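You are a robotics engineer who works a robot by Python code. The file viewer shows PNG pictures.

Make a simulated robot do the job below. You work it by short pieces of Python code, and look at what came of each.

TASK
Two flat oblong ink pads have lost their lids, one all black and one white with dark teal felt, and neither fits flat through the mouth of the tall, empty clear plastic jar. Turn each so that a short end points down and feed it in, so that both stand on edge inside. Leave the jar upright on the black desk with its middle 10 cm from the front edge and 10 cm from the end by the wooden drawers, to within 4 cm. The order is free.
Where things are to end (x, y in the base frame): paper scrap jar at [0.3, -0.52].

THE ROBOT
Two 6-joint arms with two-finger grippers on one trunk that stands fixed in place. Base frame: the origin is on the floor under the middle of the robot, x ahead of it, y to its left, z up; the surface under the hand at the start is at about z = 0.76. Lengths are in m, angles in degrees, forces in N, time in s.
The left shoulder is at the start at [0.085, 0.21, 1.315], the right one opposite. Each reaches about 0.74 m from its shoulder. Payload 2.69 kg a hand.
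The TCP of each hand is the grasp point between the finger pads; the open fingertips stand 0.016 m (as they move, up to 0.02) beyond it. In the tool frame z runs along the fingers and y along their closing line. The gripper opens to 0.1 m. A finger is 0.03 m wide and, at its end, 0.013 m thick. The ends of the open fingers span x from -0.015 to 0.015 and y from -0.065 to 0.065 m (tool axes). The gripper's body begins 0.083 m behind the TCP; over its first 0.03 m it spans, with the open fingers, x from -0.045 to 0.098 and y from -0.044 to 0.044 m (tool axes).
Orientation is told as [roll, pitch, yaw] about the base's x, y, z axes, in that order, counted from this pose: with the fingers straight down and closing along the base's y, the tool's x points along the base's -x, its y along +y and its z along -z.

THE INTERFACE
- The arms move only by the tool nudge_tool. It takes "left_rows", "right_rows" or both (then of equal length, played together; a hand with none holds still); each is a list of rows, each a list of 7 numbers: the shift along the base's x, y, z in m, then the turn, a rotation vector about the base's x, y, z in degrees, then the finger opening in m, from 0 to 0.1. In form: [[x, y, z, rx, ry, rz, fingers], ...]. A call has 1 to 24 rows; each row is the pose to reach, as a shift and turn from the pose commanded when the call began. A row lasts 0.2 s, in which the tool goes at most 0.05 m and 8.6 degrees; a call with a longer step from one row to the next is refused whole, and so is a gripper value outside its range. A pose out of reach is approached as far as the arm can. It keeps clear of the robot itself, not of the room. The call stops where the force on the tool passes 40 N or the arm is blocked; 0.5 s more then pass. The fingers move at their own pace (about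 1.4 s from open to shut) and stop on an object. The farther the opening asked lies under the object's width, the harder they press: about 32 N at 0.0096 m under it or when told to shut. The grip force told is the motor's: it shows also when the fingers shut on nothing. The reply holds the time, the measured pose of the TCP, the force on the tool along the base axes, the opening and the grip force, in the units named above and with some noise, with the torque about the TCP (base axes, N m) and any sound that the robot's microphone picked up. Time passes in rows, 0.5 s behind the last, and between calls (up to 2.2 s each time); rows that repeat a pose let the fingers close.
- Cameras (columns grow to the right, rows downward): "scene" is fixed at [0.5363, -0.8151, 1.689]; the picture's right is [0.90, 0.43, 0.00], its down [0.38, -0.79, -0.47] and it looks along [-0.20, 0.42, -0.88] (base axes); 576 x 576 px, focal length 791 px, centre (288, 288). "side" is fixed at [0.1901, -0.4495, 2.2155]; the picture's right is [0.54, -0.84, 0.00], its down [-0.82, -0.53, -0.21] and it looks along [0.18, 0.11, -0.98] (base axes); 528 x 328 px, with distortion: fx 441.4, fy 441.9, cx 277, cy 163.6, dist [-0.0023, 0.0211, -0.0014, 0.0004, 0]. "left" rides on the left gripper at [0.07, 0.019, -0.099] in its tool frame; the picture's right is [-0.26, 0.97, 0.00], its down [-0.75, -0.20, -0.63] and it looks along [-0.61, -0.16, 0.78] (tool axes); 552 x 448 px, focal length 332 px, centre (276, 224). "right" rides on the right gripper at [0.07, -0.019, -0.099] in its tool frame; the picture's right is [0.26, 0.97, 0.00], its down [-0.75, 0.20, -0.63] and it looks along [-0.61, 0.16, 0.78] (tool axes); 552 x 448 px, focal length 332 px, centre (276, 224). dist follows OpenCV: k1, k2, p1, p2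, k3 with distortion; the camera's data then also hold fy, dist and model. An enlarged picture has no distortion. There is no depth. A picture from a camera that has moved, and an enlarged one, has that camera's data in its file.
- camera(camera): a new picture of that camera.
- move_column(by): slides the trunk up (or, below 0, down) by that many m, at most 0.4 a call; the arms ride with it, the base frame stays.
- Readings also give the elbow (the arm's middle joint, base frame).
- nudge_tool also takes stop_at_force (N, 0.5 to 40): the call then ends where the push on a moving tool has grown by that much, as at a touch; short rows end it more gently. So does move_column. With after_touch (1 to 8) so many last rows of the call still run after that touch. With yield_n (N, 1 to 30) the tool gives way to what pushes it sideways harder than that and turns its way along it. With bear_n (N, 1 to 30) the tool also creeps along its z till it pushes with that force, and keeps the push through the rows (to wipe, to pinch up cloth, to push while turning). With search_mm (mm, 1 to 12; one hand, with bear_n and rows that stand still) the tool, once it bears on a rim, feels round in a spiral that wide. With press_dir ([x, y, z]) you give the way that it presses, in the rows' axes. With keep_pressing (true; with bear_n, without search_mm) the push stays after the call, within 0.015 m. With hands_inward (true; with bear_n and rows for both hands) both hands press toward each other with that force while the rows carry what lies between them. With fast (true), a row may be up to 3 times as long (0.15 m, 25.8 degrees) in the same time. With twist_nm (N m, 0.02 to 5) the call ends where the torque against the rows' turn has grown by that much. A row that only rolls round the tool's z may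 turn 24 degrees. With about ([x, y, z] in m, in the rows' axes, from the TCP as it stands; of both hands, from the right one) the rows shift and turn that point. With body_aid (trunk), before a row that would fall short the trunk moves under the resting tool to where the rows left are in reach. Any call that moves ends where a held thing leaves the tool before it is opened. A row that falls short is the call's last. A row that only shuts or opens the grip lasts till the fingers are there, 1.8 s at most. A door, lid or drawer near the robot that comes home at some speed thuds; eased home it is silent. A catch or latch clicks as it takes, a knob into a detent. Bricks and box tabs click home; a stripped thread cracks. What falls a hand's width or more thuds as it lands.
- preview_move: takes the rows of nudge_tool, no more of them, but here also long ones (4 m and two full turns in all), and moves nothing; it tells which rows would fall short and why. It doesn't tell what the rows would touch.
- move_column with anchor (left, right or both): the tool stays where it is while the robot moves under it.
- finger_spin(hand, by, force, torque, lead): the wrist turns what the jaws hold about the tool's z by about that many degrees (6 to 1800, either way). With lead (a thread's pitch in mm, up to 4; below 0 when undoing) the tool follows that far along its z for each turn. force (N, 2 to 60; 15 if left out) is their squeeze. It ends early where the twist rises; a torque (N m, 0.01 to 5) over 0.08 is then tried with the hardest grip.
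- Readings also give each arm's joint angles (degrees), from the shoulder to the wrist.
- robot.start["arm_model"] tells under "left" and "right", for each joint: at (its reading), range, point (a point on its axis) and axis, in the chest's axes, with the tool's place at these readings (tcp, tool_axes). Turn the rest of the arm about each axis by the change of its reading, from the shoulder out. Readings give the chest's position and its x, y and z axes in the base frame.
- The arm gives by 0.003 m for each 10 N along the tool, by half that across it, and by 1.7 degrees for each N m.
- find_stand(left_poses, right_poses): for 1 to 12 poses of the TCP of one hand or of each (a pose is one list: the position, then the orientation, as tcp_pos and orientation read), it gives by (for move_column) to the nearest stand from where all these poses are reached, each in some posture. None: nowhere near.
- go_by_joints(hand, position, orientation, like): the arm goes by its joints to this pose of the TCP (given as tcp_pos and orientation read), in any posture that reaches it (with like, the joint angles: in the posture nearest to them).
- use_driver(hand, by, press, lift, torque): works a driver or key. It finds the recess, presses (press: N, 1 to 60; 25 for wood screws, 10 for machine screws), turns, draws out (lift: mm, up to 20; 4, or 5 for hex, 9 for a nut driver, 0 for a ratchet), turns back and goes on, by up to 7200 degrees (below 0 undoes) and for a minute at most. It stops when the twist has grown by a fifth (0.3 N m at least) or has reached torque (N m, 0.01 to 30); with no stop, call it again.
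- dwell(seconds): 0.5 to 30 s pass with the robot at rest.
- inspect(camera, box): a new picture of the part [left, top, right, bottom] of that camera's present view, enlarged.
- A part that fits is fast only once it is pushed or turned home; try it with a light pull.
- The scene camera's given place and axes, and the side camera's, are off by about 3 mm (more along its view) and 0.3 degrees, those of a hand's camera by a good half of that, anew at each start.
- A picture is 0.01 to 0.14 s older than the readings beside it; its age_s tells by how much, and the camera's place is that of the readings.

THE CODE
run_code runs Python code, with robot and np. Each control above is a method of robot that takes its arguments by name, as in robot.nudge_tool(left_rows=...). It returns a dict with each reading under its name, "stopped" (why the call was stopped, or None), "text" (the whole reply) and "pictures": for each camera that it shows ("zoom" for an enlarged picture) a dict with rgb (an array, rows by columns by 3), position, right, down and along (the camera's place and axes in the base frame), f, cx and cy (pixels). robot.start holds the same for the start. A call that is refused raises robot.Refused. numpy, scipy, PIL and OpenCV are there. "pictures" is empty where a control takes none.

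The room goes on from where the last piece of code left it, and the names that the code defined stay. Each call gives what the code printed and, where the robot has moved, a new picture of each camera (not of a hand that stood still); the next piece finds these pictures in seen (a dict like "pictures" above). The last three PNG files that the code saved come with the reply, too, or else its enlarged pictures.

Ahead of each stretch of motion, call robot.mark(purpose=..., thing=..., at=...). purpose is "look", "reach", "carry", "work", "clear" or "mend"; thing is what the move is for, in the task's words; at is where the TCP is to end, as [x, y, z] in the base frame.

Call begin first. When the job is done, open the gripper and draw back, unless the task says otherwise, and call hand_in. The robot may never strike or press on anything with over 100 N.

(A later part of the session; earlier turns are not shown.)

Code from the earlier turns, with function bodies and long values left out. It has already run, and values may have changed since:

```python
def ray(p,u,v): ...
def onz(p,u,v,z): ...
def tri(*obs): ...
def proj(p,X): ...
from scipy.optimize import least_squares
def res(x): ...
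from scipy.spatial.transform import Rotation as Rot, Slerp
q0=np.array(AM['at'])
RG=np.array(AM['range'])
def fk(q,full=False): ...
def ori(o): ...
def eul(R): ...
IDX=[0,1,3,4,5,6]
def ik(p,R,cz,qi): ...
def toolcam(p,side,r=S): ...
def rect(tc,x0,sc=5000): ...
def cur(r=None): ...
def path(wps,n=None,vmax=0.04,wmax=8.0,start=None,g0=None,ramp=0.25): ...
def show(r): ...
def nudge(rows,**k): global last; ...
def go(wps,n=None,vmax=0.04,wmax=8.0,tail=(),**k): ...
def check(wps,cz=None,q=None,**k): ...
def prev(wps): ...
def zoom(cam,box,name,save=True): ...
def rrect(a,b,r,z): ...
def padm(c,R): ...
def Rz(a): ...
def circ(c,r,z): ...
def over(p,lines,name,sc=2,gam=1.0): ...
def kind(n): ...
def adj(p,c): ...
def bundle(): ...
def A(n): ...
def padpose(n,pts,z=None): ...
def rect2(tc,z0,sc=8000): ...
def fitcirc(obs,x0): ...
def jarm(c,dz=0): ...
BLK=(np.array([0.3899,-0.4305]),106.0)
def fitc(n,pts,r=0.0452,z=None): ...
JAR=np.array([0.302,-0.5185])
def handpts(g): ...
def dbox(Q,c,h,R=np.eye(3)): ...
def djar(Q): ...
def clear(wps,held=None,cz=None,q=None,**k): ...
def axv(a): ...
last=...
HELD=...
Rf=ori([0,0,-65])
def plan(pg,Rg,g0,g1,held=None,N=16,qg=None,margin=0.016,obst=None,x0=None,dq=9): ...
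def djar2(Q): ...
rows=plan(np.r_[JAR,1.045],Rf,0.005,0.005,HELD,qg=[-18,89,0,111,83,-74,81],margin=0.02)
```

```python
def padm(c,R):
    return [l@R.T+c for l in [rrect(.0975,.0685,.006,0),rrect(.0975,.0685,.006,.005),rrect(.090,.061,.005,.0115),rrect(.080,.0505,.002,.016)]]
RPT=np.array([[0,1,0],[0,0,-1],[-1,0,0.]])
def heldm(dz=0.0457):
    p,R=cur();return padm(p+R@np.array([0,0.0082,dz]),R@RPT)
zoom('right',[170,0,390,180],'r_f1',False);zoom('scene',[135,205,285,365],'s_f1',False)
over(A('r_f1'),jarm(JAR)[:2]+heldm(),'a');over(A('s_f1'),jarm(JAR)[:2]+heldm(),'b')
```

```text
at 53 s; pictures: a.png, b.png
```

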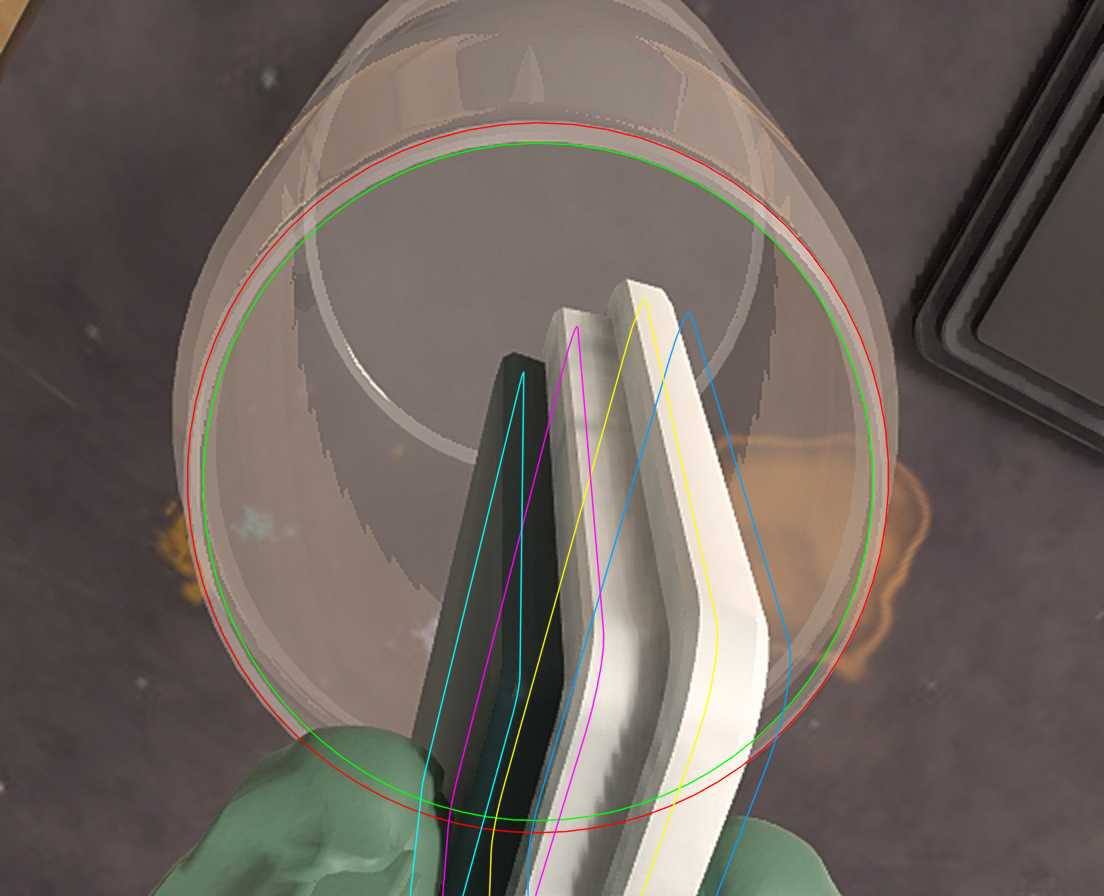

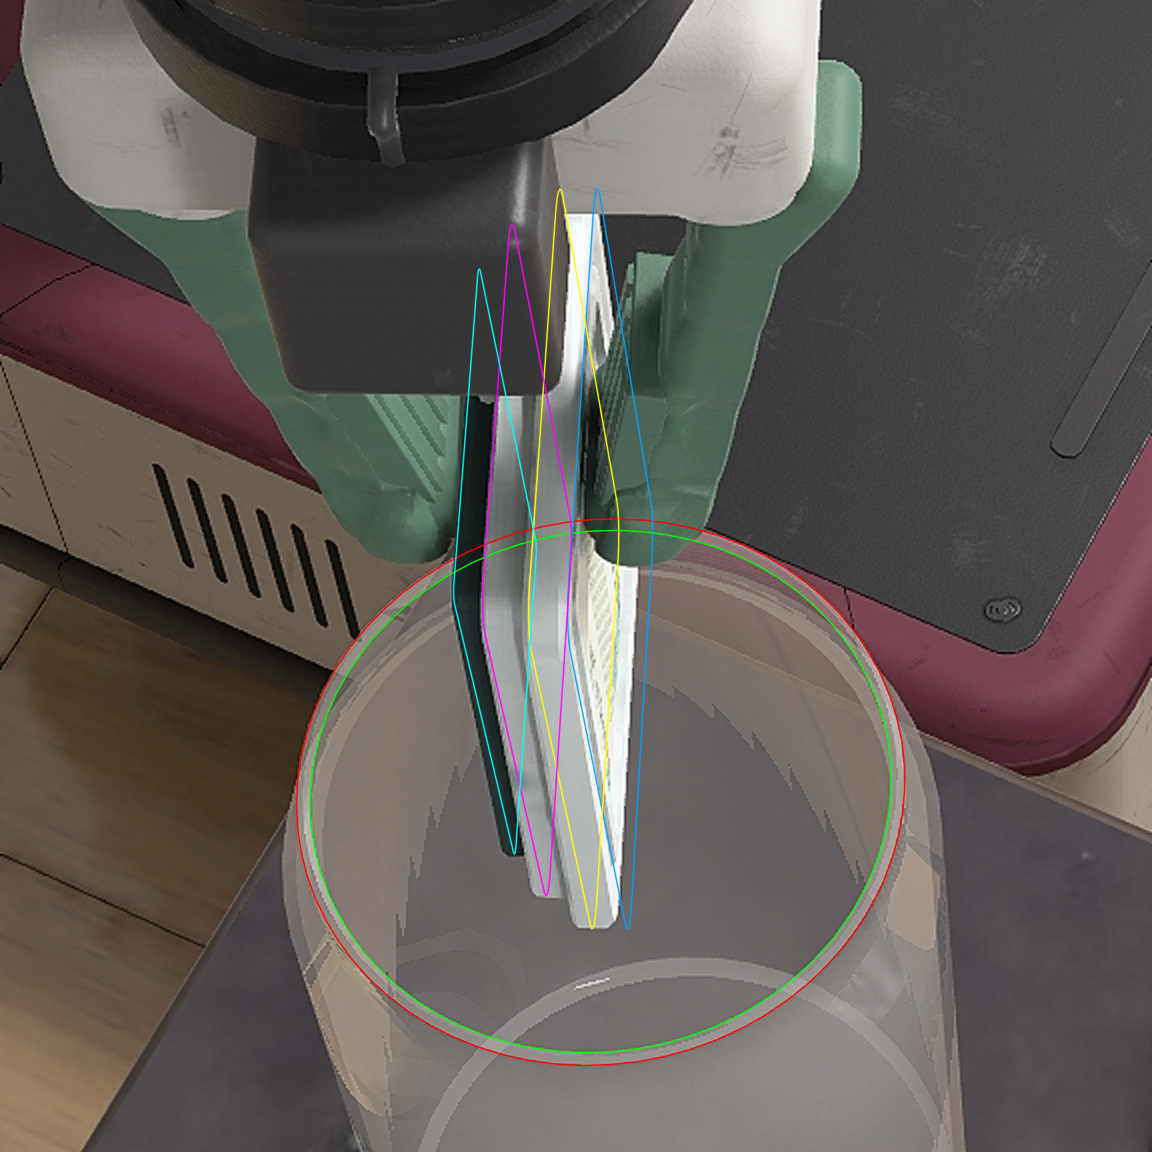

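```python
uf=-Rf[:,1]
pin=np.r_[JAR,0]+0.002*uf
rows,_,_=path([(pin+[0,0,0.897],Rf,0.005)],vmax=0.018)
t=robot.preview_move(right_rows=rows.tolist())['text'];print(t)
if t.startswith('every'):
    r=nudge(rows)
    zoom('scene',[145,265,295,415],'s_f2',False)
    over(A('s_f2'),jarm(JAR)[:2],'b')
```

```text
every row is in reach
t 54.8 stop None pos [0.3004, -0.5187, 0.8956] ori [0.0, 0.1, -64.8] F [0.3, 0.8, -1.1] T [-0.01, -0.01, 0.0] w 0.0165 gf 31.6 q [-5.8, 50.1, 0.0, 89.7, 50.2, -84.3, 62.9] cz 1.327
  > right joints allow a turn about the tool's z of: [100.0, -230.0]
at 55 s; pictures: scene, right, side, b.png
```

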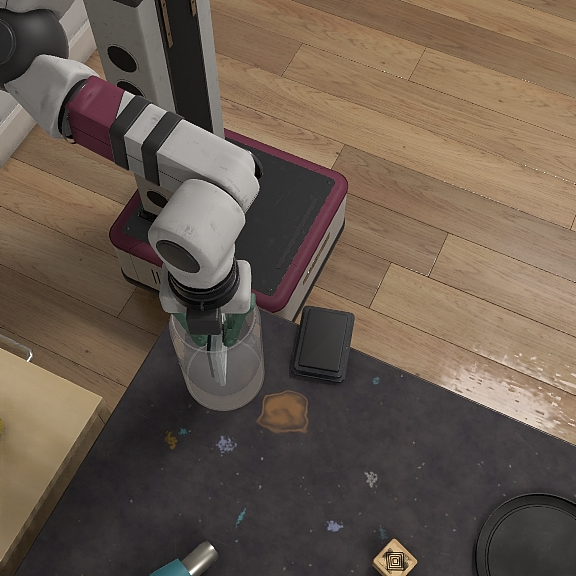

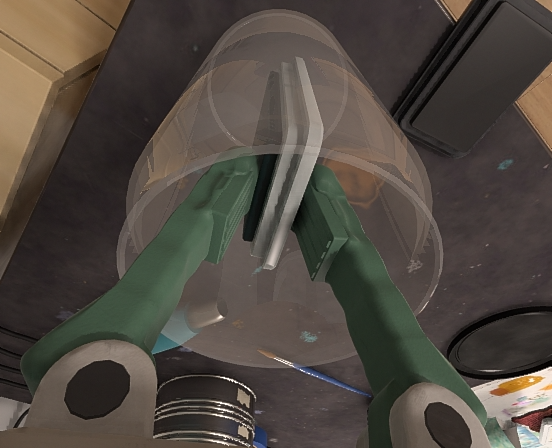

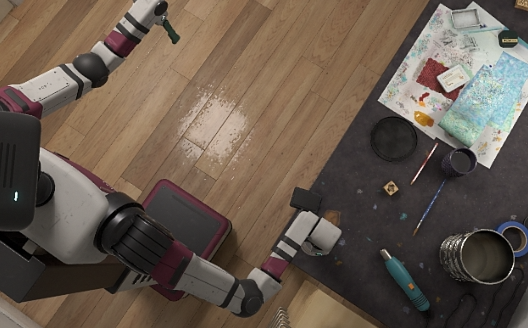

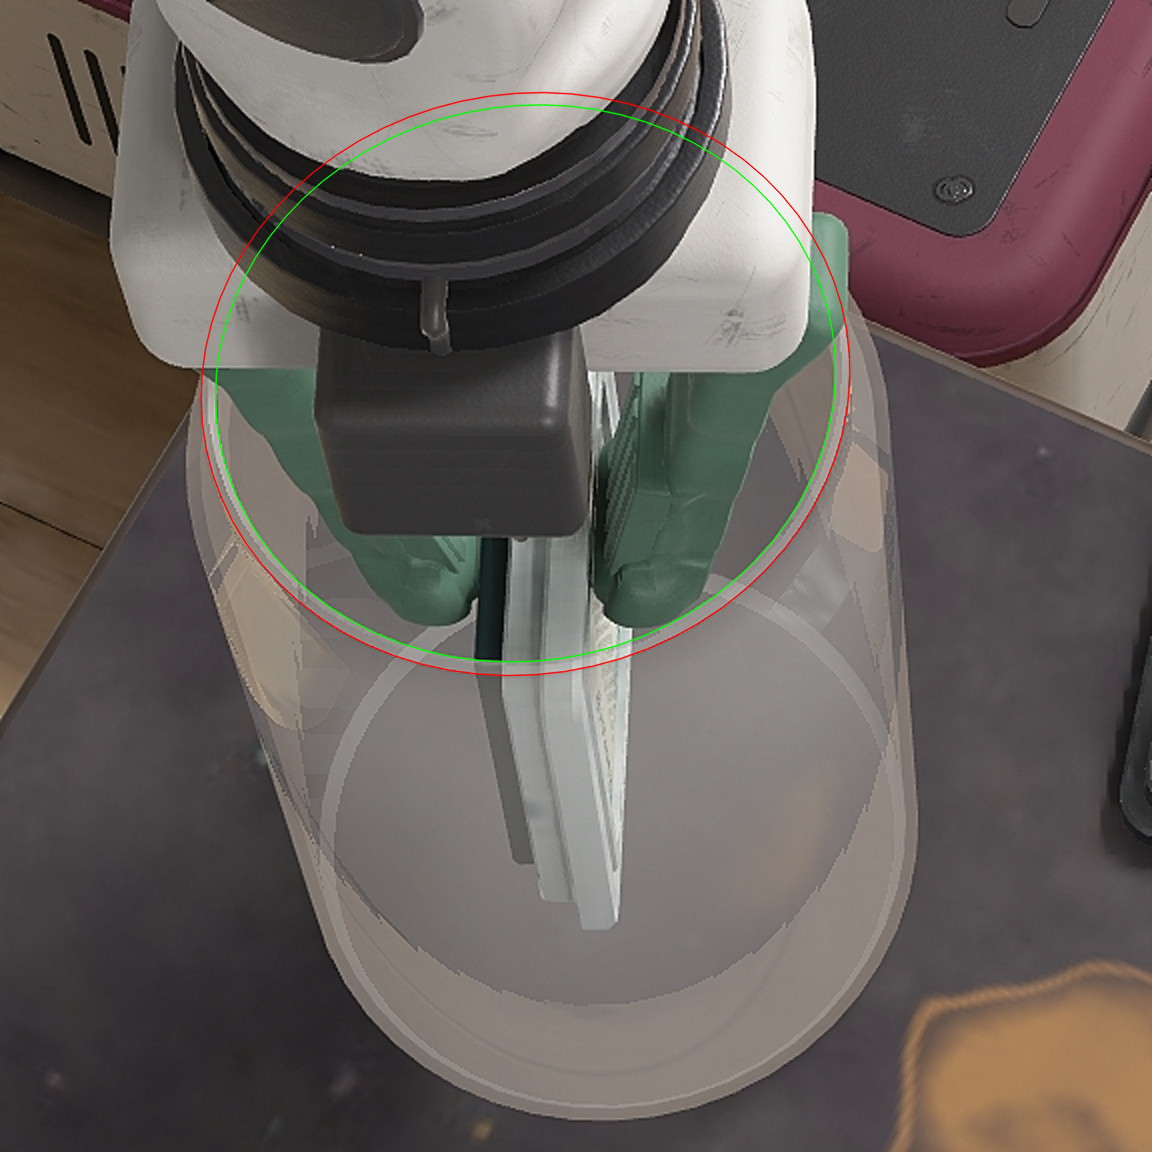

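```python
r=nudge(np.array([[0,0,-0.006,0,0,0,0.005],[0,0,-0.013,0,0,0,0.005],[0,0,-0.0175,0,0,0,0.005]]),stop_at_force=2.5)
zoom('scene',[145,265,295,415],'s_f3',False);over(A('s_f3'),jarm(JAR)[:2],'a')
if not r['stopped']:
    robot.mark(purpose='clear',thing='white ink pad',at=[0.3005,-0.519,0.97])
    r=nudge(np.array([[0,0,0,0,0,0,0.023]]))
    zoom('scene',[145,265,295,415],'s_f4',False);over(A('s_f4'),jarm(JAR)[:2],'b')
```

```text
t 55.9 stop None pos [0.3002, -0.5196, 0.8783] ori [0.0, 0.2, -64.8] F [0.1, 1.0, -1.3] T [-0.01, 0.0, 0.01] w 0.0165 gf 31.6 q [-4.7, 47.4, 0.0, 85.9, 47.8, -82.8, 60.4] cz 1.327
  > right joints allow a turn about the tool's z of: [110.0, -230.0]
t 56.6 stop None pos [0.3005, -0.5196, 0.8783] ori [0.0, 0.1, -64.8] F [-0.2, -0.3, 0.2] T [-0.01, 0.01, 0.01] w 0.0229 gf 0.1 q [-4.6, 47.3, 0.0, 85.8, 47.8, -82.8, 60.4] cz 1.3281
  > right joints allow a turn about the tool's z of: [110.0, -230.0]
at 57 s; pictures: scene, right, side, a.png, b.png
```

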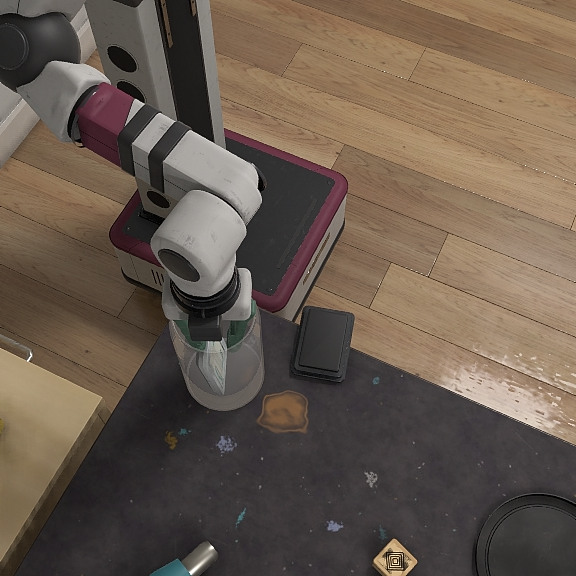

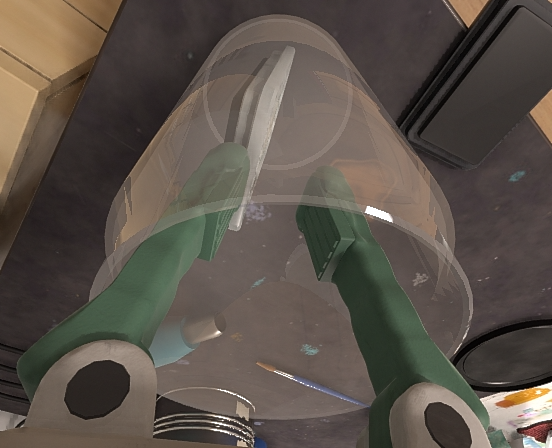

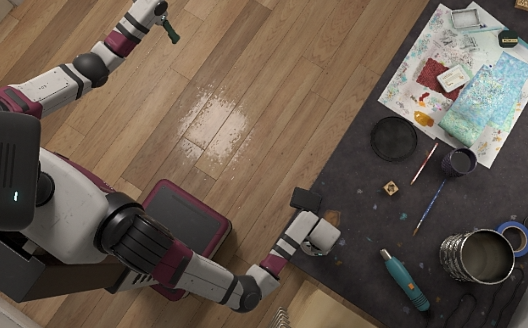

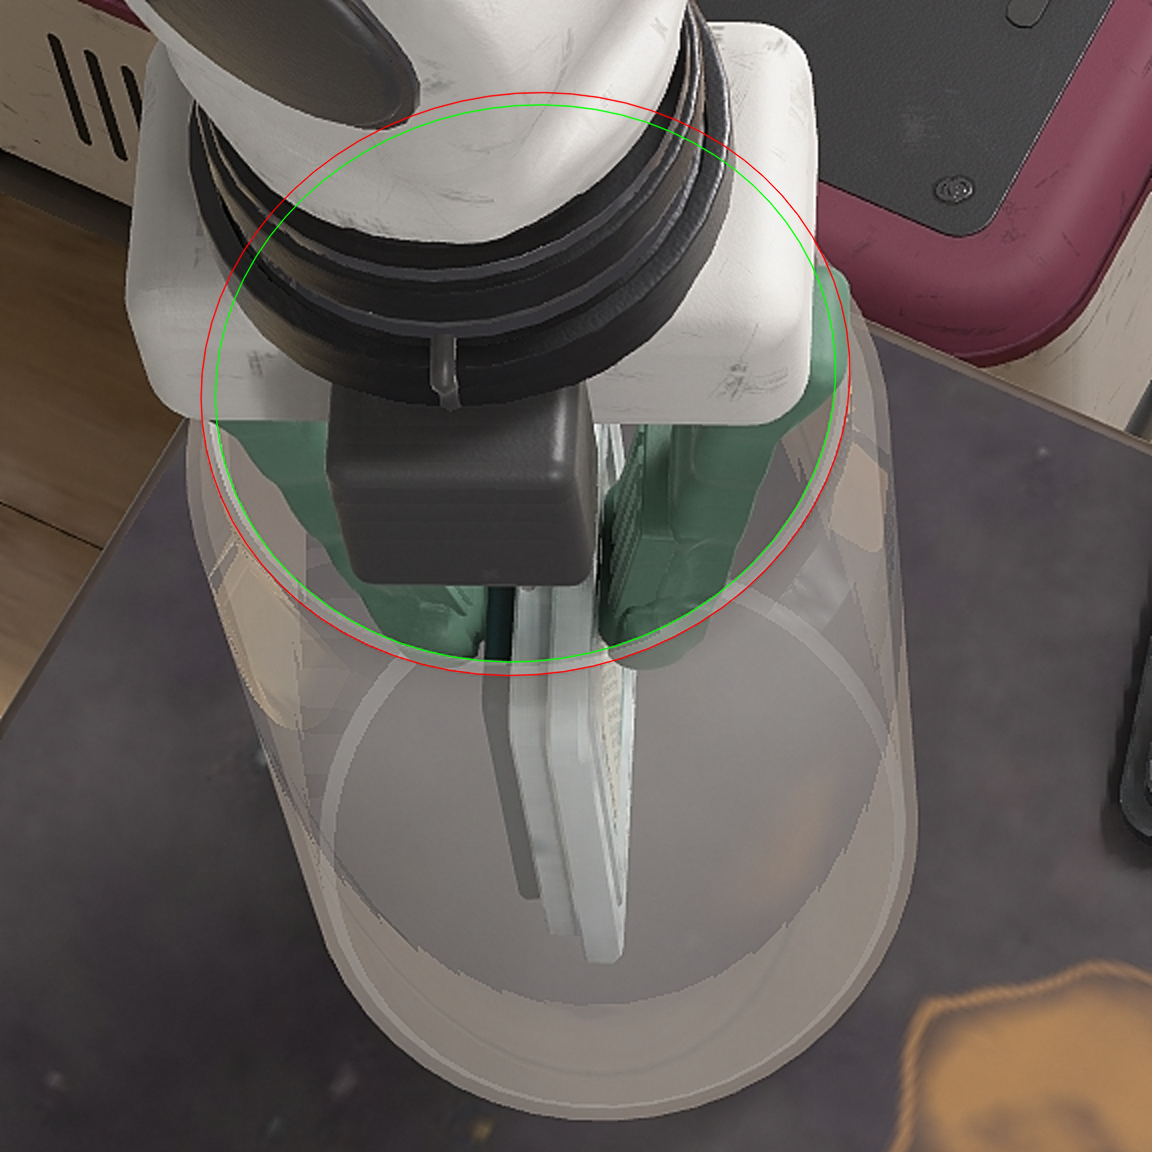

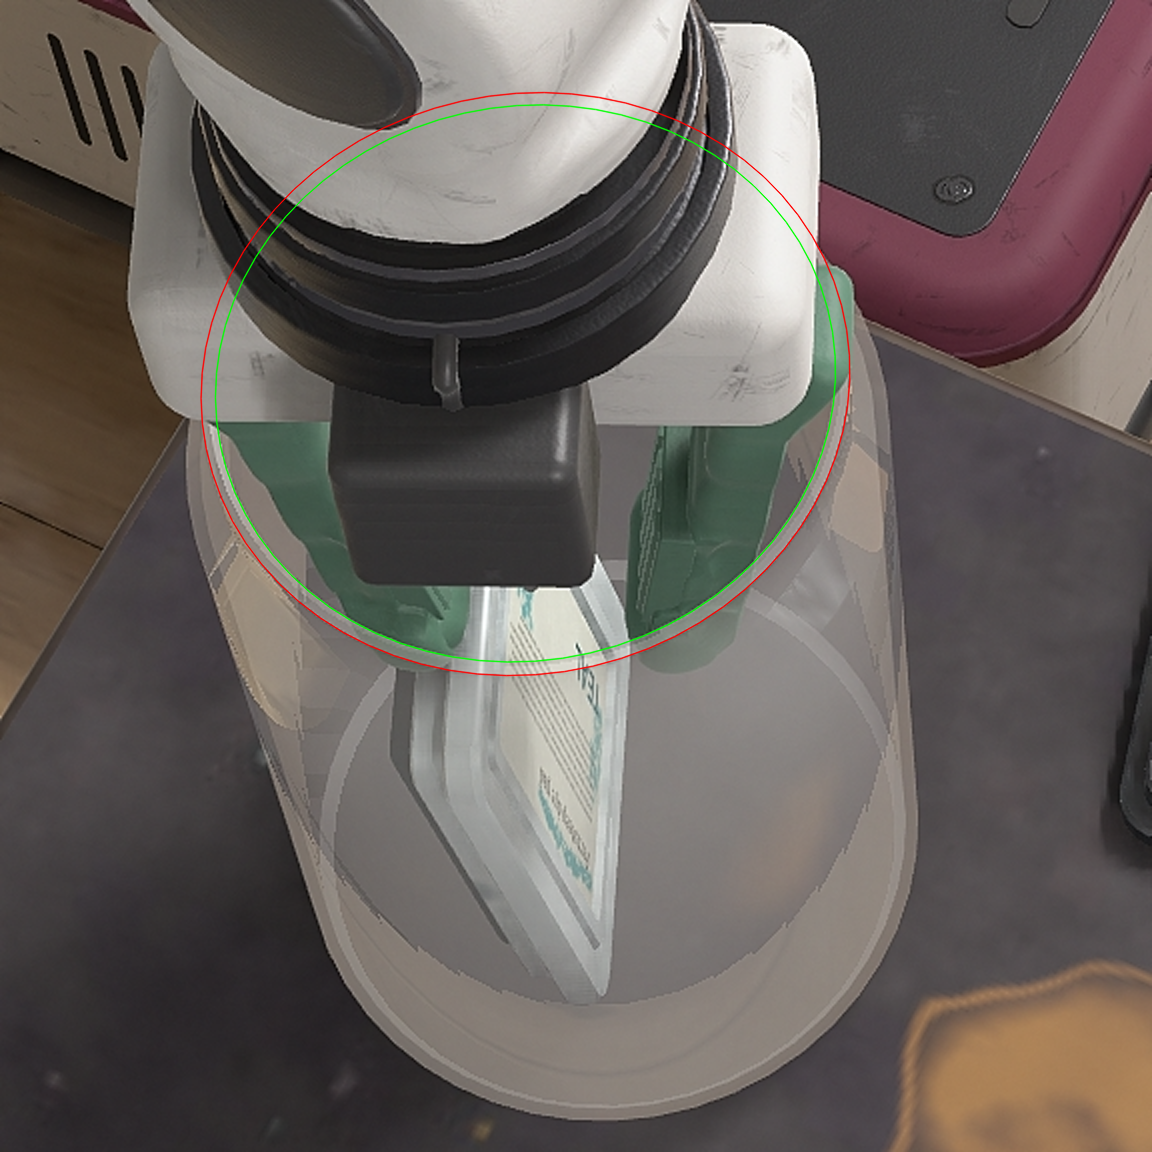

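```python
PADS={'b':BLK}
zoom('scene',[275,295,375,395],'s_b6',False);over(A('s_b6'),padm(np.r_[BLK[0],0.76],Rz(BLK[1])),'a',gam=0.8)
ab=axv(106);cb=np.r_[BLK[0],0.7685];Rpb=ori([-90,0,16]);p0,R0=cur()
wps=[(np.r_[JAR,0.935],Rf,0.023),(np.r_[JAR+[0.002,0.002],0.968],ori([0,-2,-63]),0.023),([0.335,-0.485,0.982],ori([-12,-19,-44]),0.028),([0.364,-0.42,0.955],ori([-48,-24,-13]),0.035),(cb+0.088*ab+[0,0,0.15],Rpb,0.042)]
rows,q=clear(wps,vmax=0.024)
print(len(rows),robot.preview_move(right_rows=rows.tolist())['text'])
```

```text
[ 0.301 -0.52   0.883] [ -0.   0. -65.] 0.023 [ -5.  48.  86.  49. -83.  61.] 0.0 [104.   5. 106.]
[ 0.301 -0.519  0.898] [ -0.   0. -65.] 0.023 [ -6.  51.  90.  51. -84.  63.] 0.0 [119.   8. 118.]
[ 0.302 -0.519  0.923] [ -0.   0. -65.] 0.023 [ -7.  55.  95.  55. -86.  67.] 0.0 [143.  12. 140.]
[ 0.303 -0.518  0.95 ] [  0.  -1. -64.] 0.023 [ -9.  60. 100.  58. -86.  71.] 0.0 [170.  15. 164.]
[ 0.305 -0.516  0.969] [ -0.  -3. -62.] 0.023 [-11.  63. 105.  59. -86.  73.] 0.0 [189.  24. 182.]
[ 0.312 -0.509  0.976] [ -4.  -9. -57.] 0.025 [ -9.  59. 110.  48. -92.  71.] 0.0 [194.  22. 184.]
[ 0.324 -0.498  0.98 ] [ -7. -14. -51.] 0.026 [  -6.   51.  113.   35. -100.   65.] 0.0 [196.  22. 183.]
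[ 0.335 -0.485  0.982] [-12. -19. -44.] 0.028 [  -4.   41.  114.   20. -105.   56.] 0.0 [196.  28. 181.]
[ 0.343 -0.473  0.98 ] [-19. -22. -38.] 0.029 [   0.   30.  112.    2. -108.   44.] 0.0 [191.  30. 176.]
[ 0.351 -0.458  0.974] [-27. -23. -31.] 0.031 [   3.   21.  107.  -14. -105.   33.] 0.0 [183.  28. 167.]
[ 0.358 -0.443  0.967] [-35. -24. -24.] 0.033 [  3.  13. 102. -29. -99.  27.] 0.0 [174.  30. 158.]
[ 0.363 -0.429  0.959] [-43. -24. -17.] 0.034 [  3.   6.  96. -42. -92.  24.] 0.0 [165.  37. 149.]
[ 0.364 -0.415  0.953] [-51. -23. -11.] 0.035 [  2.   1.  91. -53. -86.  23.] 0.0 [157.  46. 141.]
[ 0.365 -0.402  0.947] [-59. -21.  -5.] 0.037 [  2.  -2.  84. -63. -82.  24.] 0.0 [151.  56. 134.]
[ 0.365 -0.39   0.941] [-66. -17.   1.] 0.038 [  1.  -4.  78. -73. -79.  27.] 0.0 [145.  67. 127.]
[ 0.365 -0.378  0.935] [-73. -13.   5.] 0.039 [  1.  -6.  71. -83. -78.  30.] 0.0 [141.  80. 122.]
[ 0.366 -0.366  0.929] [-79.  -9.  10.] 0.04 [  1.  -6.  63. -91. -78.  34.] 0.0 [138.  92. 117.]
[ 0.366 -0.355  0.923] [-85.  -4.  13.] 0.041 [  1.  -7.  55. -99. -80.  37.] 0.0 [136. 105. 114.]
[ 0.366 -0.348  0.92 ] [-89.  -1.  15.] 0.042 [   2.   -6.   50. -103.  -82.   39.] 0.0 [135. 109. 112.]
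[ 0.366 -0.346  0.918] [-90.   0.  16.] 0.042 [   2.   -6.   48. -104.  -82.   39.] 0.0 [135. 110. 112.]
20 every row is in reach
at 57 s; pictures: scene, side, a.png
```

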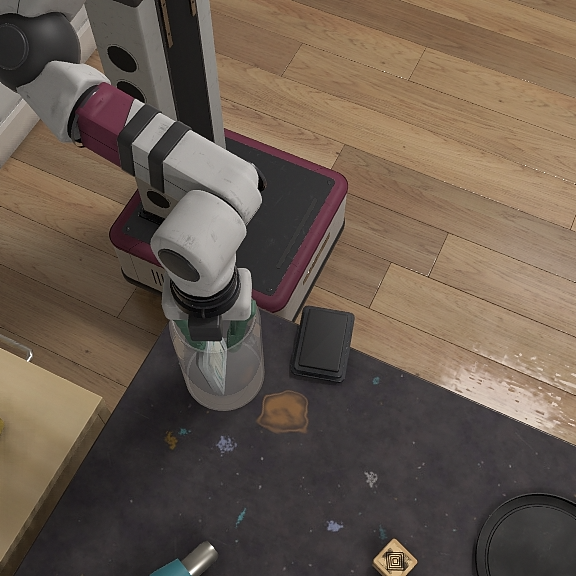

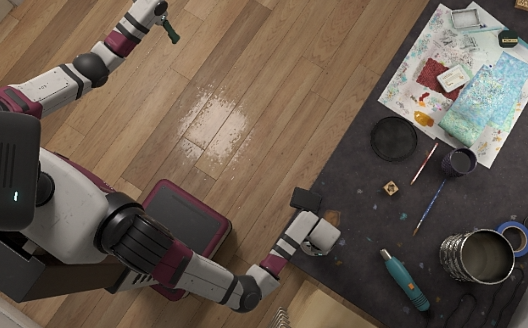

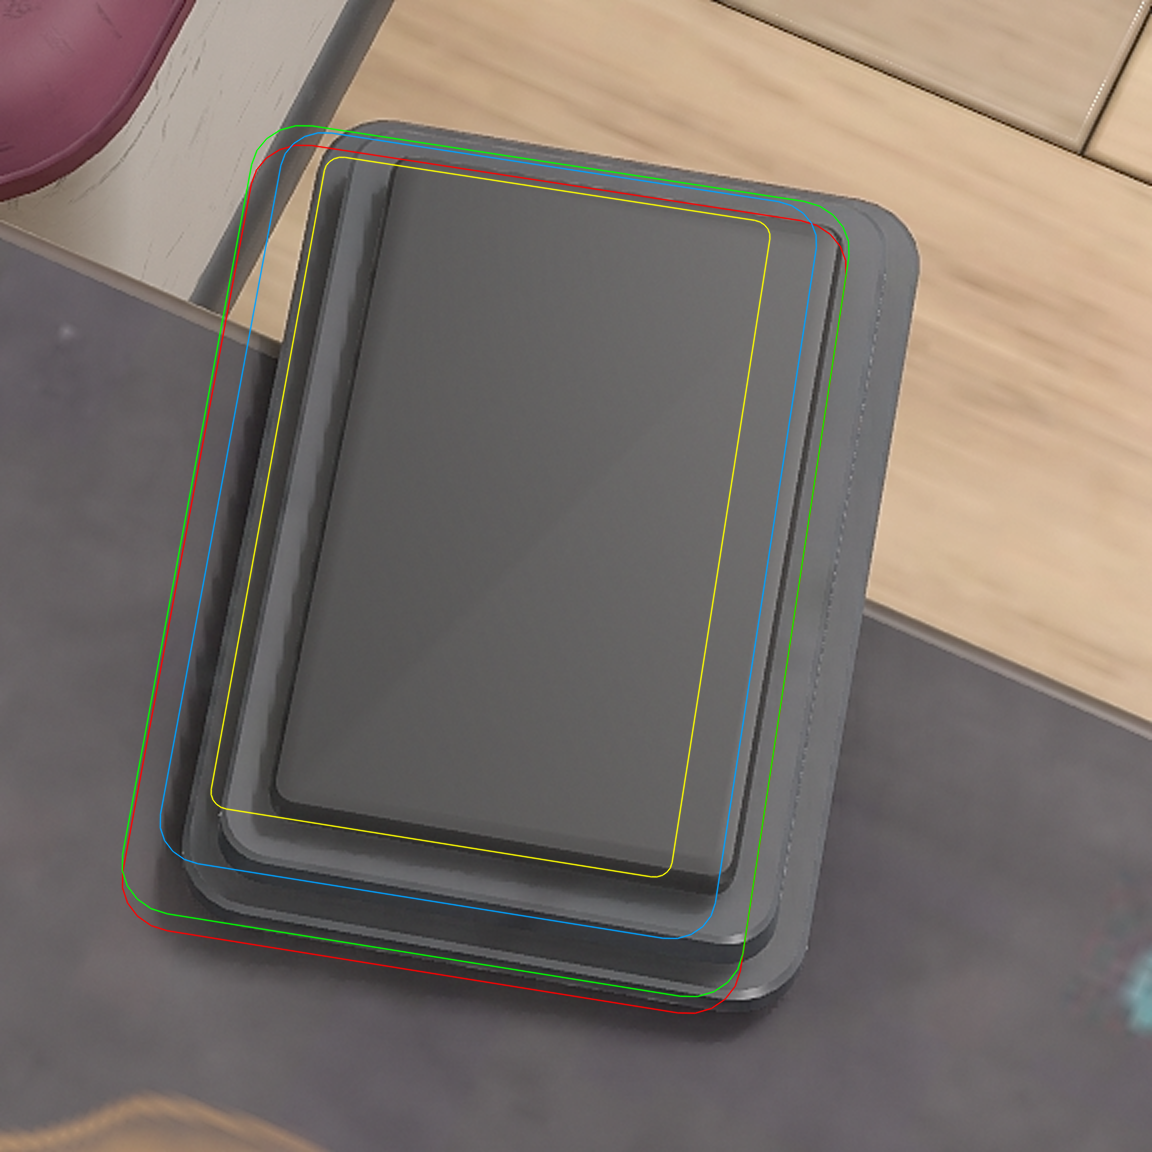

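```python
c=padpose('s_b6',[(197,77),(422,114),(366,440),(136,400)],0.776)
by=np.degrees(np.arctan2(*(c[1]+c[0]-c[2]-c[3])[[1,0]]));BLK=(c.mean(0)[:2],by);print(BLK);PADS={'b':BLK}
ab=axv(by);cb=np.r_[BLK[0],0.7685];Rpb=ori([-90,0,by-90])
wps[3]=([0.368,-0.42,0.955],)+wps[3][1:]
wps[4]=(cb+0.088*ab+[0,0,0.15],Rpb,0.042)
rows,_,_=path(wps,vmax=0.024)
t=robot.preview_move(right_rows=rows.tolist())['text'];print(t)
if t.startswith('every'):
    robot.mark(purpose='reach',thing='black ink pad',at=(cb+0.046*ab).round(4).tolist())
    r=nudge(rows)
    if not r['stopped']:
        last=robot.move_column(by=-0.15);show(last)
        zoom('right',[170,30,400,220],'r_b7',False)
        over(A('r_b7'),padm(np.r_[cb[:2],0.76],Rz(by)),'a',gam=0.7)
        zoom('scene',[145,265,295,415],'s_f5',False);over(A('s_f5'),jarm(JAR)[:2],'b')
        zoom('side',[290,212,345,267],'d_f5',False);over(A('d_f5'),jarm(JAR)[:2],'c')
```

```text
[[ 0.3614 -0.3956  0.776 ]
 [ 0.4107 -0.3821  0.776 ]
 [ 0.4314 -0.459   0.776 ]
 [ 0.3826 -0.4722  0.776 ]]
(array([ 0.3965, -0.4273]), np.float64(105.27954391646267))
every row is in reach
t 60.9 stop None pos [0.373, -0.341, 0.9197] ori [-90.1, -0.5, 15.4] F [-0.2, 0.7, 0.0] T [0.0, 0.0, 0.01] w 0.0405 gf 0.0 q [4.7, -6.5, 0.0, 45.8, -103.6, -83.8, 40.2] cz 1.3281
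  > right joints allow a turn about the tool's z of: [130.0, -210.0]
t 63.3 stop None pos [0.3733, -0.3414, 0.7708] ori [-90.0, -0.6, 15.4] F [0.1, 1.5, -0.8] T [0.01, 0.02, -0.02] w 0.0405 gf 0.0 q [4.7, -6.6, 0.0, 45.9, -103.6, -83.7, 40.1] cz 1.1792
at 63 s; pictures: scene, right, left, side, a.png, b.png, c.png
```

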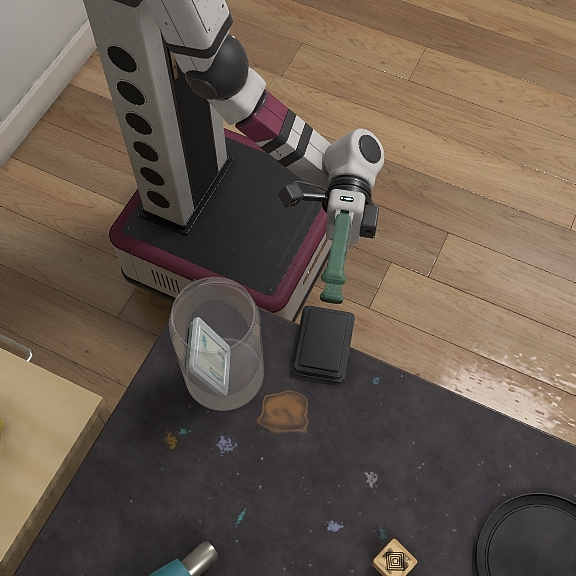

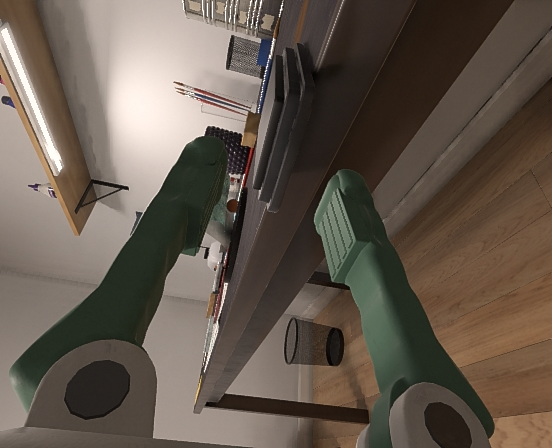

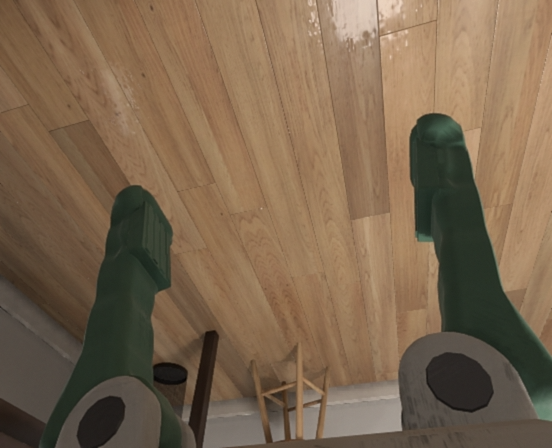

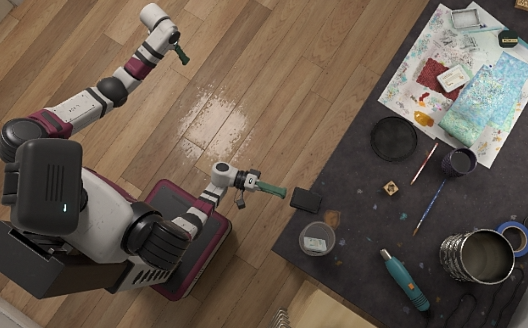

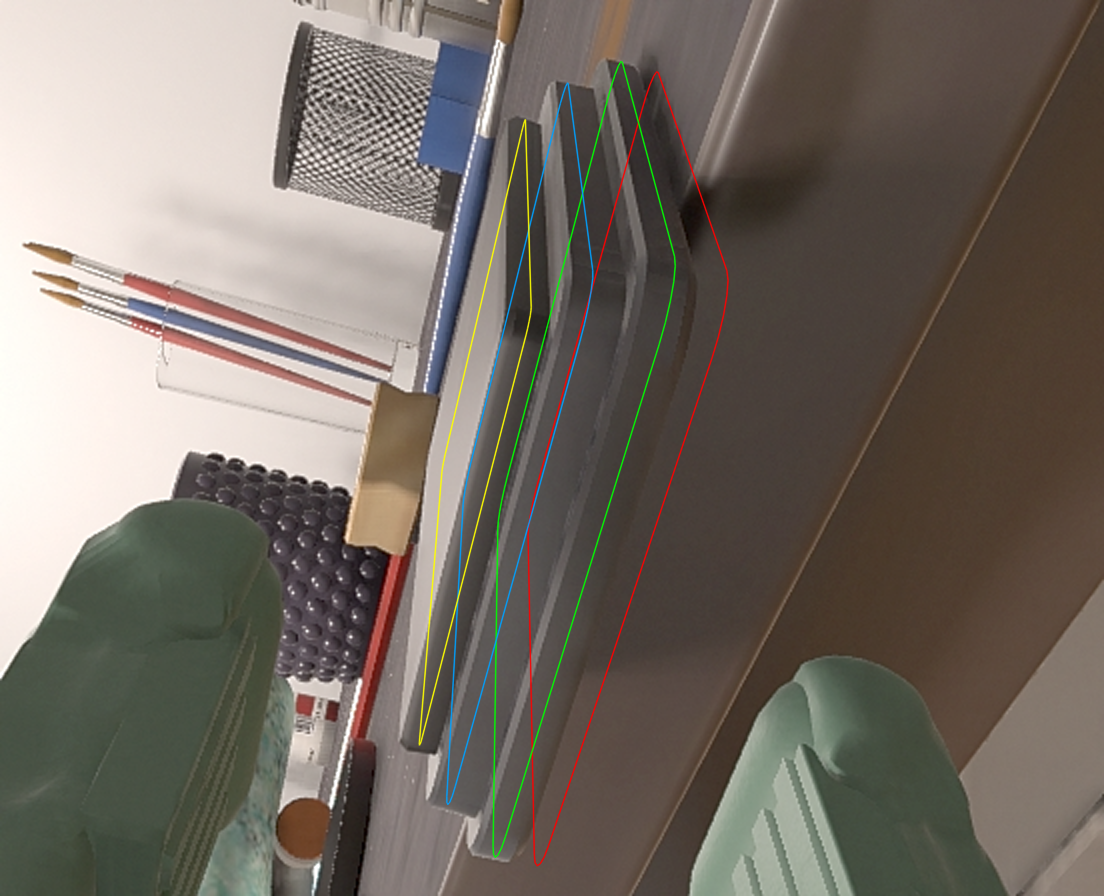

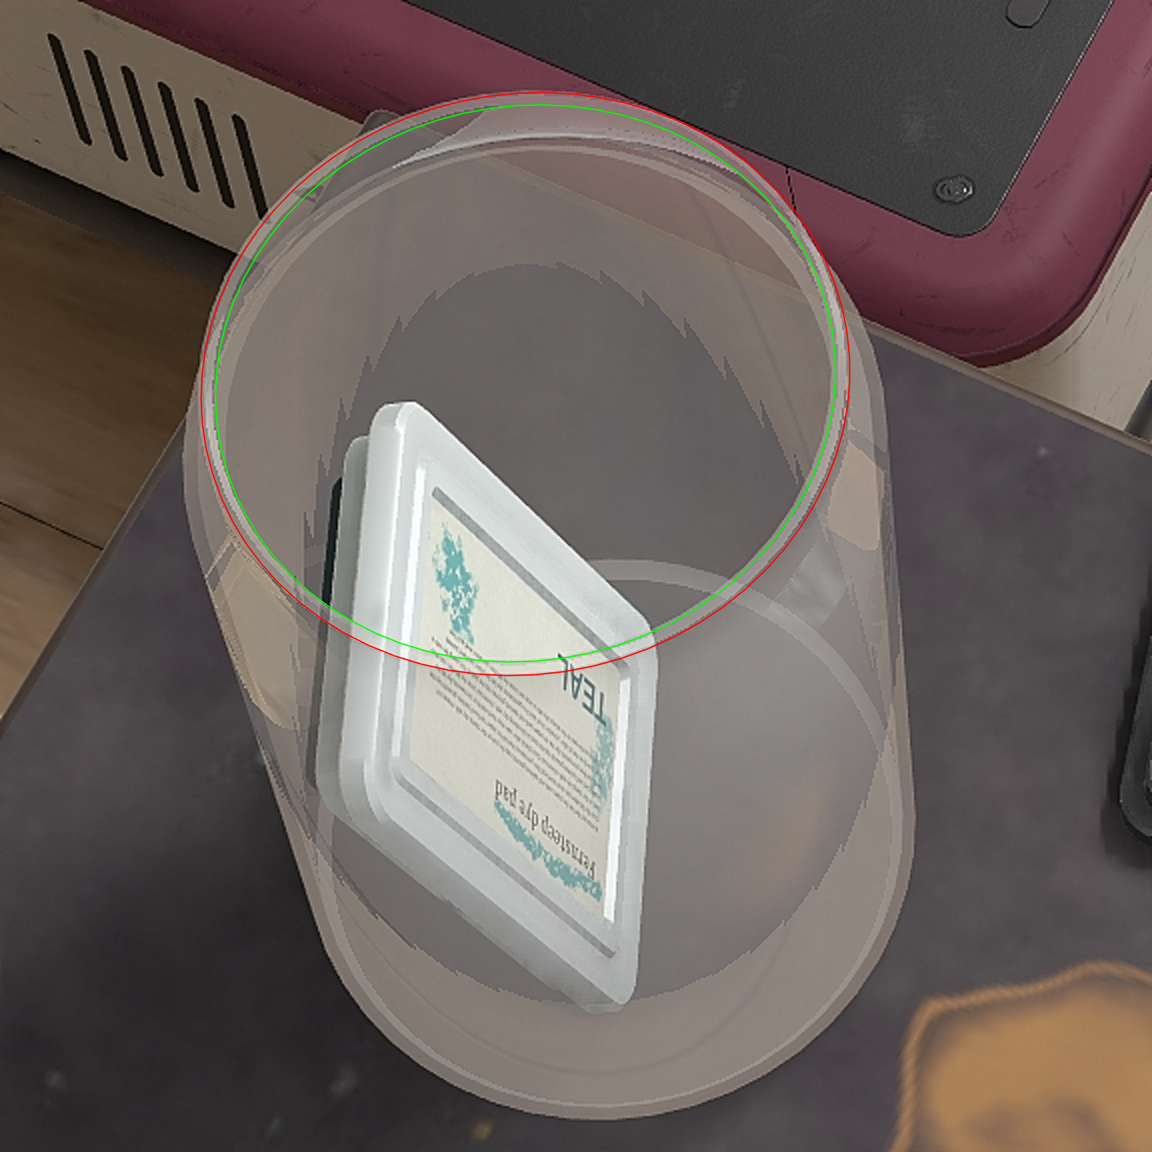

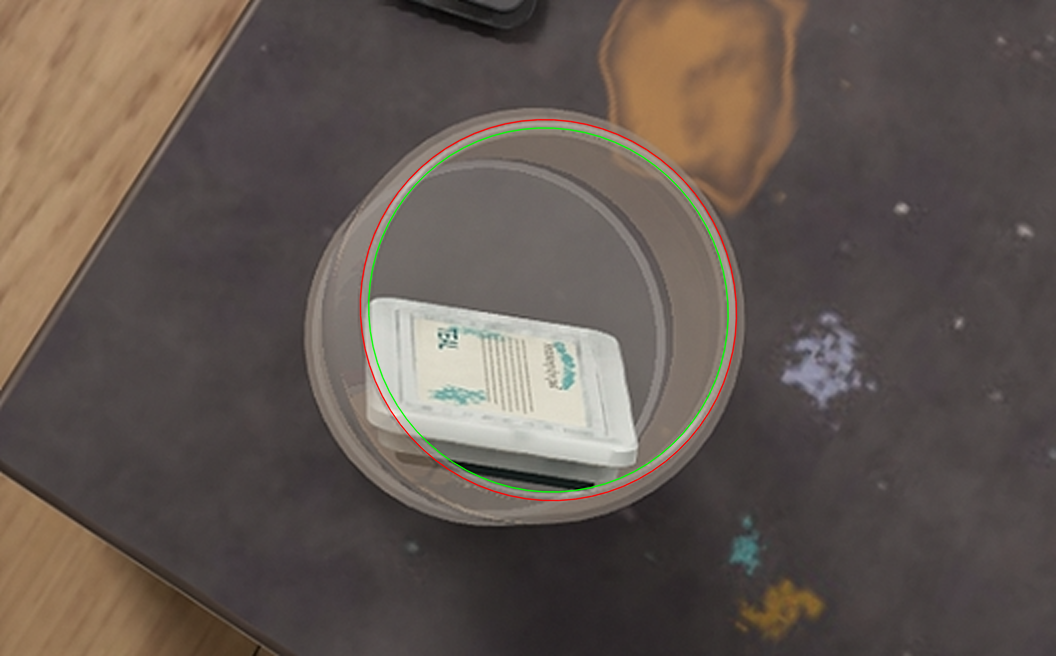

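```python
JAR=np.array([0.3015,-0.5186])
cb[2]=0.769
r=go([(cb+0.0460*ab,Rpb,0.034)],n=5,stop_at_force=4)
if not r['stopped']:
    r=nudge(np.array([[0,0,0,0,0,0,0.005]]))
```

```text
t 65.4 stop None pos [0.3852, -0.3828, 0.7669] ori [-90.1, 0.0, 15.5] F [1.1, 0.3, 0.1] T [-0.03, -0.02, 0.0] w 0.0343 gf 0.0 q [6.8, -1.2, 0.0, 43.4, -99.6, -80.7, 40.7] cz 1.1792
  > right joints allow a turn about the tool's z of: [130.0, -210.0]
t 66.6 stop None pos [0.3848, -0.3835, 0.7678] ori [-90.3, 0.5, 15.4] F [-0.9, -0.2, 0.4] T [0.02, 0.05, 0.03] w 0.0166 gf 31.5 q [6.7, -1.1, 0.0, 43.5, -99.6, -80.7, 40.3] cz 1.1792
  > right joints allow a turn about the tool's z of: [130.0, -210.0]
at 67 s; pictures: scene, right, side
```

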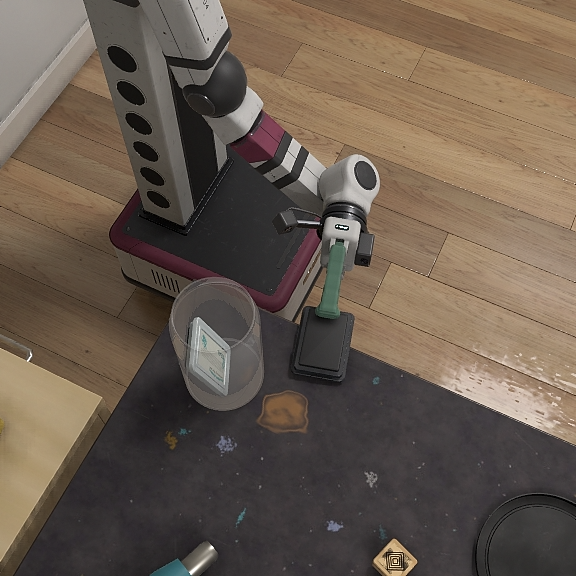

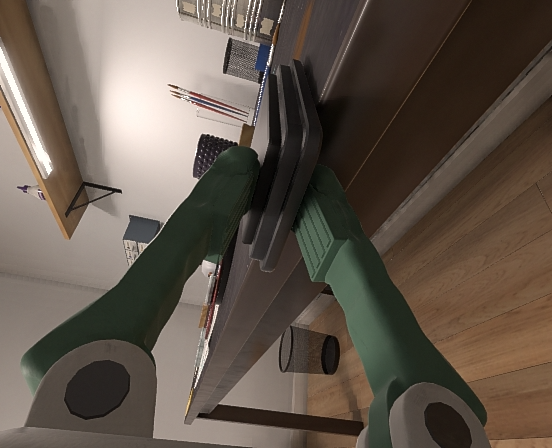

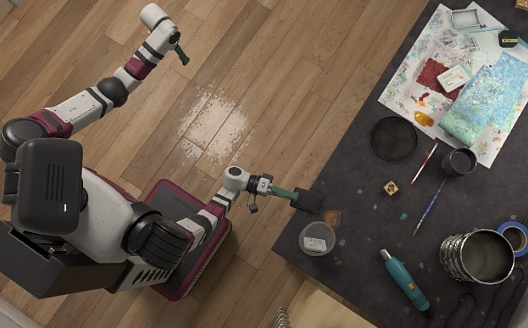

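```python
robot.mark(purpose='carry',thing='black ink pad',at=[0.305,-0.517,0.88])
last=robot.move_column(by=0.17);show(last)
# white pad in the jar
pts=[tri((A('s_f5'),*a),(A('d_f5'),*b)) for a,b in [((216,243),(209,211)),((316,334),(207,158)),((307,478),(290,171)),((204,383),(296,225))]]
Q=np.array([p for p,e in pts]);print(Q,[e for p,e in pts])
up=(Q[0]+Q[3]-Q[1]-Q[2]);up/=np.linalg.norm(up);wd=(Q[0]+Q[1]-Q[2]-Q[3]);wd/=np.linalg.norm(wd)
print('lean',np.degrees(np.arccos(up[2])),'width azimuth',np.degrees(np.arctan2(wd[1],wd[0])))
foot=[onz(A('s_f5'),u,v,0.765) for u,v in[(329,335),(318,490)]];u2=-uf;print([(f[:2]-JAR)@u2[:2] for f in foot])
Rg=ori([0,0,115])
rows=plan(np.r_[JAR,1.045],Rg,0.005,0.005,HELD,qg=[-18,89,0,111,83,-74,-99],margin=0.022)
print(len(rows));print(robot.preview_move(right_rows=rows[:24].tolist())['text'])
```

```text
t 69.3 stop None pos [0.385, -0.3833, 0.9368] ori [-90.2, 0.5, 15.4] F [0.4, -0.3, -0.7] T [0.06, 0.03, -0.03] w 0.0166 gf 31.5 q [6.7, -1.2, 0.0, 43.9, -99.6, -80.6, 40.0] cz 1.3469
[[ 0.2691 -0.5087  0.8458]
 [ 0.2946 -0.4972  0.7783]
 [ 0.3134 -0.5393  0.7685]
 [ 0.2874 -0.55    0.8427]] [array([0.0026, 0.0026]), array([0.0006, 0.0006]), array([0.0001, 0.0001]), array([0.0025, 0.0025])]
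lean 21.617665223533198 width azimuth 113.98738628997921
[np.float64(0.006515216277094017), np.float64(0.005574222521341708)]
[  7.  -1.   0.  44. -99. -81.  40.] [ -16.   81.    0.  109.   78.  -79. -100.] 1.8533591974999737e-16
[  3.6 -15.1  38.1   0.8 -15.4 -31.7  -4.4  -8.4   1.2  -8.3  15.8 -13.2] 25.458075983104738
[ 0.385 -0.384  0.938] [-89.   2.  15.] [  6.  -1.  45. -98. -80.  37.] 32
[ 0.385 -0.386  0.941] [-86.   5.  14.] [  5.  -2.  50. -95. -79.  29.] 29
[ 0.384 -0.389  0.947] [-81.  11.  15.] [  4.  -2.  58. -90. -77.  16.] 26
[ 0.383 -0.394  0.955] [-76.  16.  17.] [  2.  -3.  67. -83. -75.   2.] 23
[ 0.382 -0.401  0.965] [-70.  20.  20.] [  1.  -2.  75. -76. -74. -11.] 21
[ 0.379 -0.412  0.976] [-64.  22.  25.] [ -0.  -1.  84. -67. -74. -25.] 21
[ 0.377 -0.427  0.99 ] [-57.  23.  31.] [ -1.   3.  94. -56. -77. -38.] 25
[ 0.378 -0.442  1.002] [-50.  23.  38.] [ -1.   8. 102. -42. -81. -49.] 32
[ 0.38  -0.453  1.011] [-44.  21.  46.] [ -1.  15. 109. -29. -87. -56.] 39
[ 0.381 -0.461  1.02 ] [-37.  21.  54.] [ -1.  22. 113. -15. -93. -60.] 45
[ 0.38  -0.467  1.029] [-31.  21.  62.] [ -1.  29. 116.  -3. -98. -63.] 47
[ 0.374 -0.474  1.036] [-24.  21.  69.] [  -1.   37.  118.    9. -102.  -66.] 43
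[ 0.365 -0.481  1.044] [-17.  21.  77.] [  -1.   44.  119.   20. -105.  -68.] 34
[ 0.353 -0.489  1.05 ] [-10.  21.  85.] [  -1.   51.  119.   30. -107.  -70.] 22
[ 0.34  -0.498  1.054] [-3. 19. 92.] [  -3.   57.  119.   40. -106.  -74.] 20
[ 0.326 -0.505  1.055] [ 2. 15. 99.] [  -5.   64.  118.   50. -103.  -78.] 22
[ 0.314 -0.51   1.052] [  5.  10. 105.] [ -8.  70. 115.  60. -97. -84.] 20
[ 0.305 -0.515  1.048] [  4.   4. 111.] [-12.  76. 112.  70. -88. -92.] 18
[ 0.302 -0.517  1.045] [  1.   1. 114.] [-15.  80. 110.  76. -81. -98.] 17
[ 0.302 -0.519  1.045] [ -0.  -0. 115.] [ -16.   81.  109.   78.  -79. -100.] 17
20
every row is in reach
at 69 s; pictures: scene, right, left, side
```

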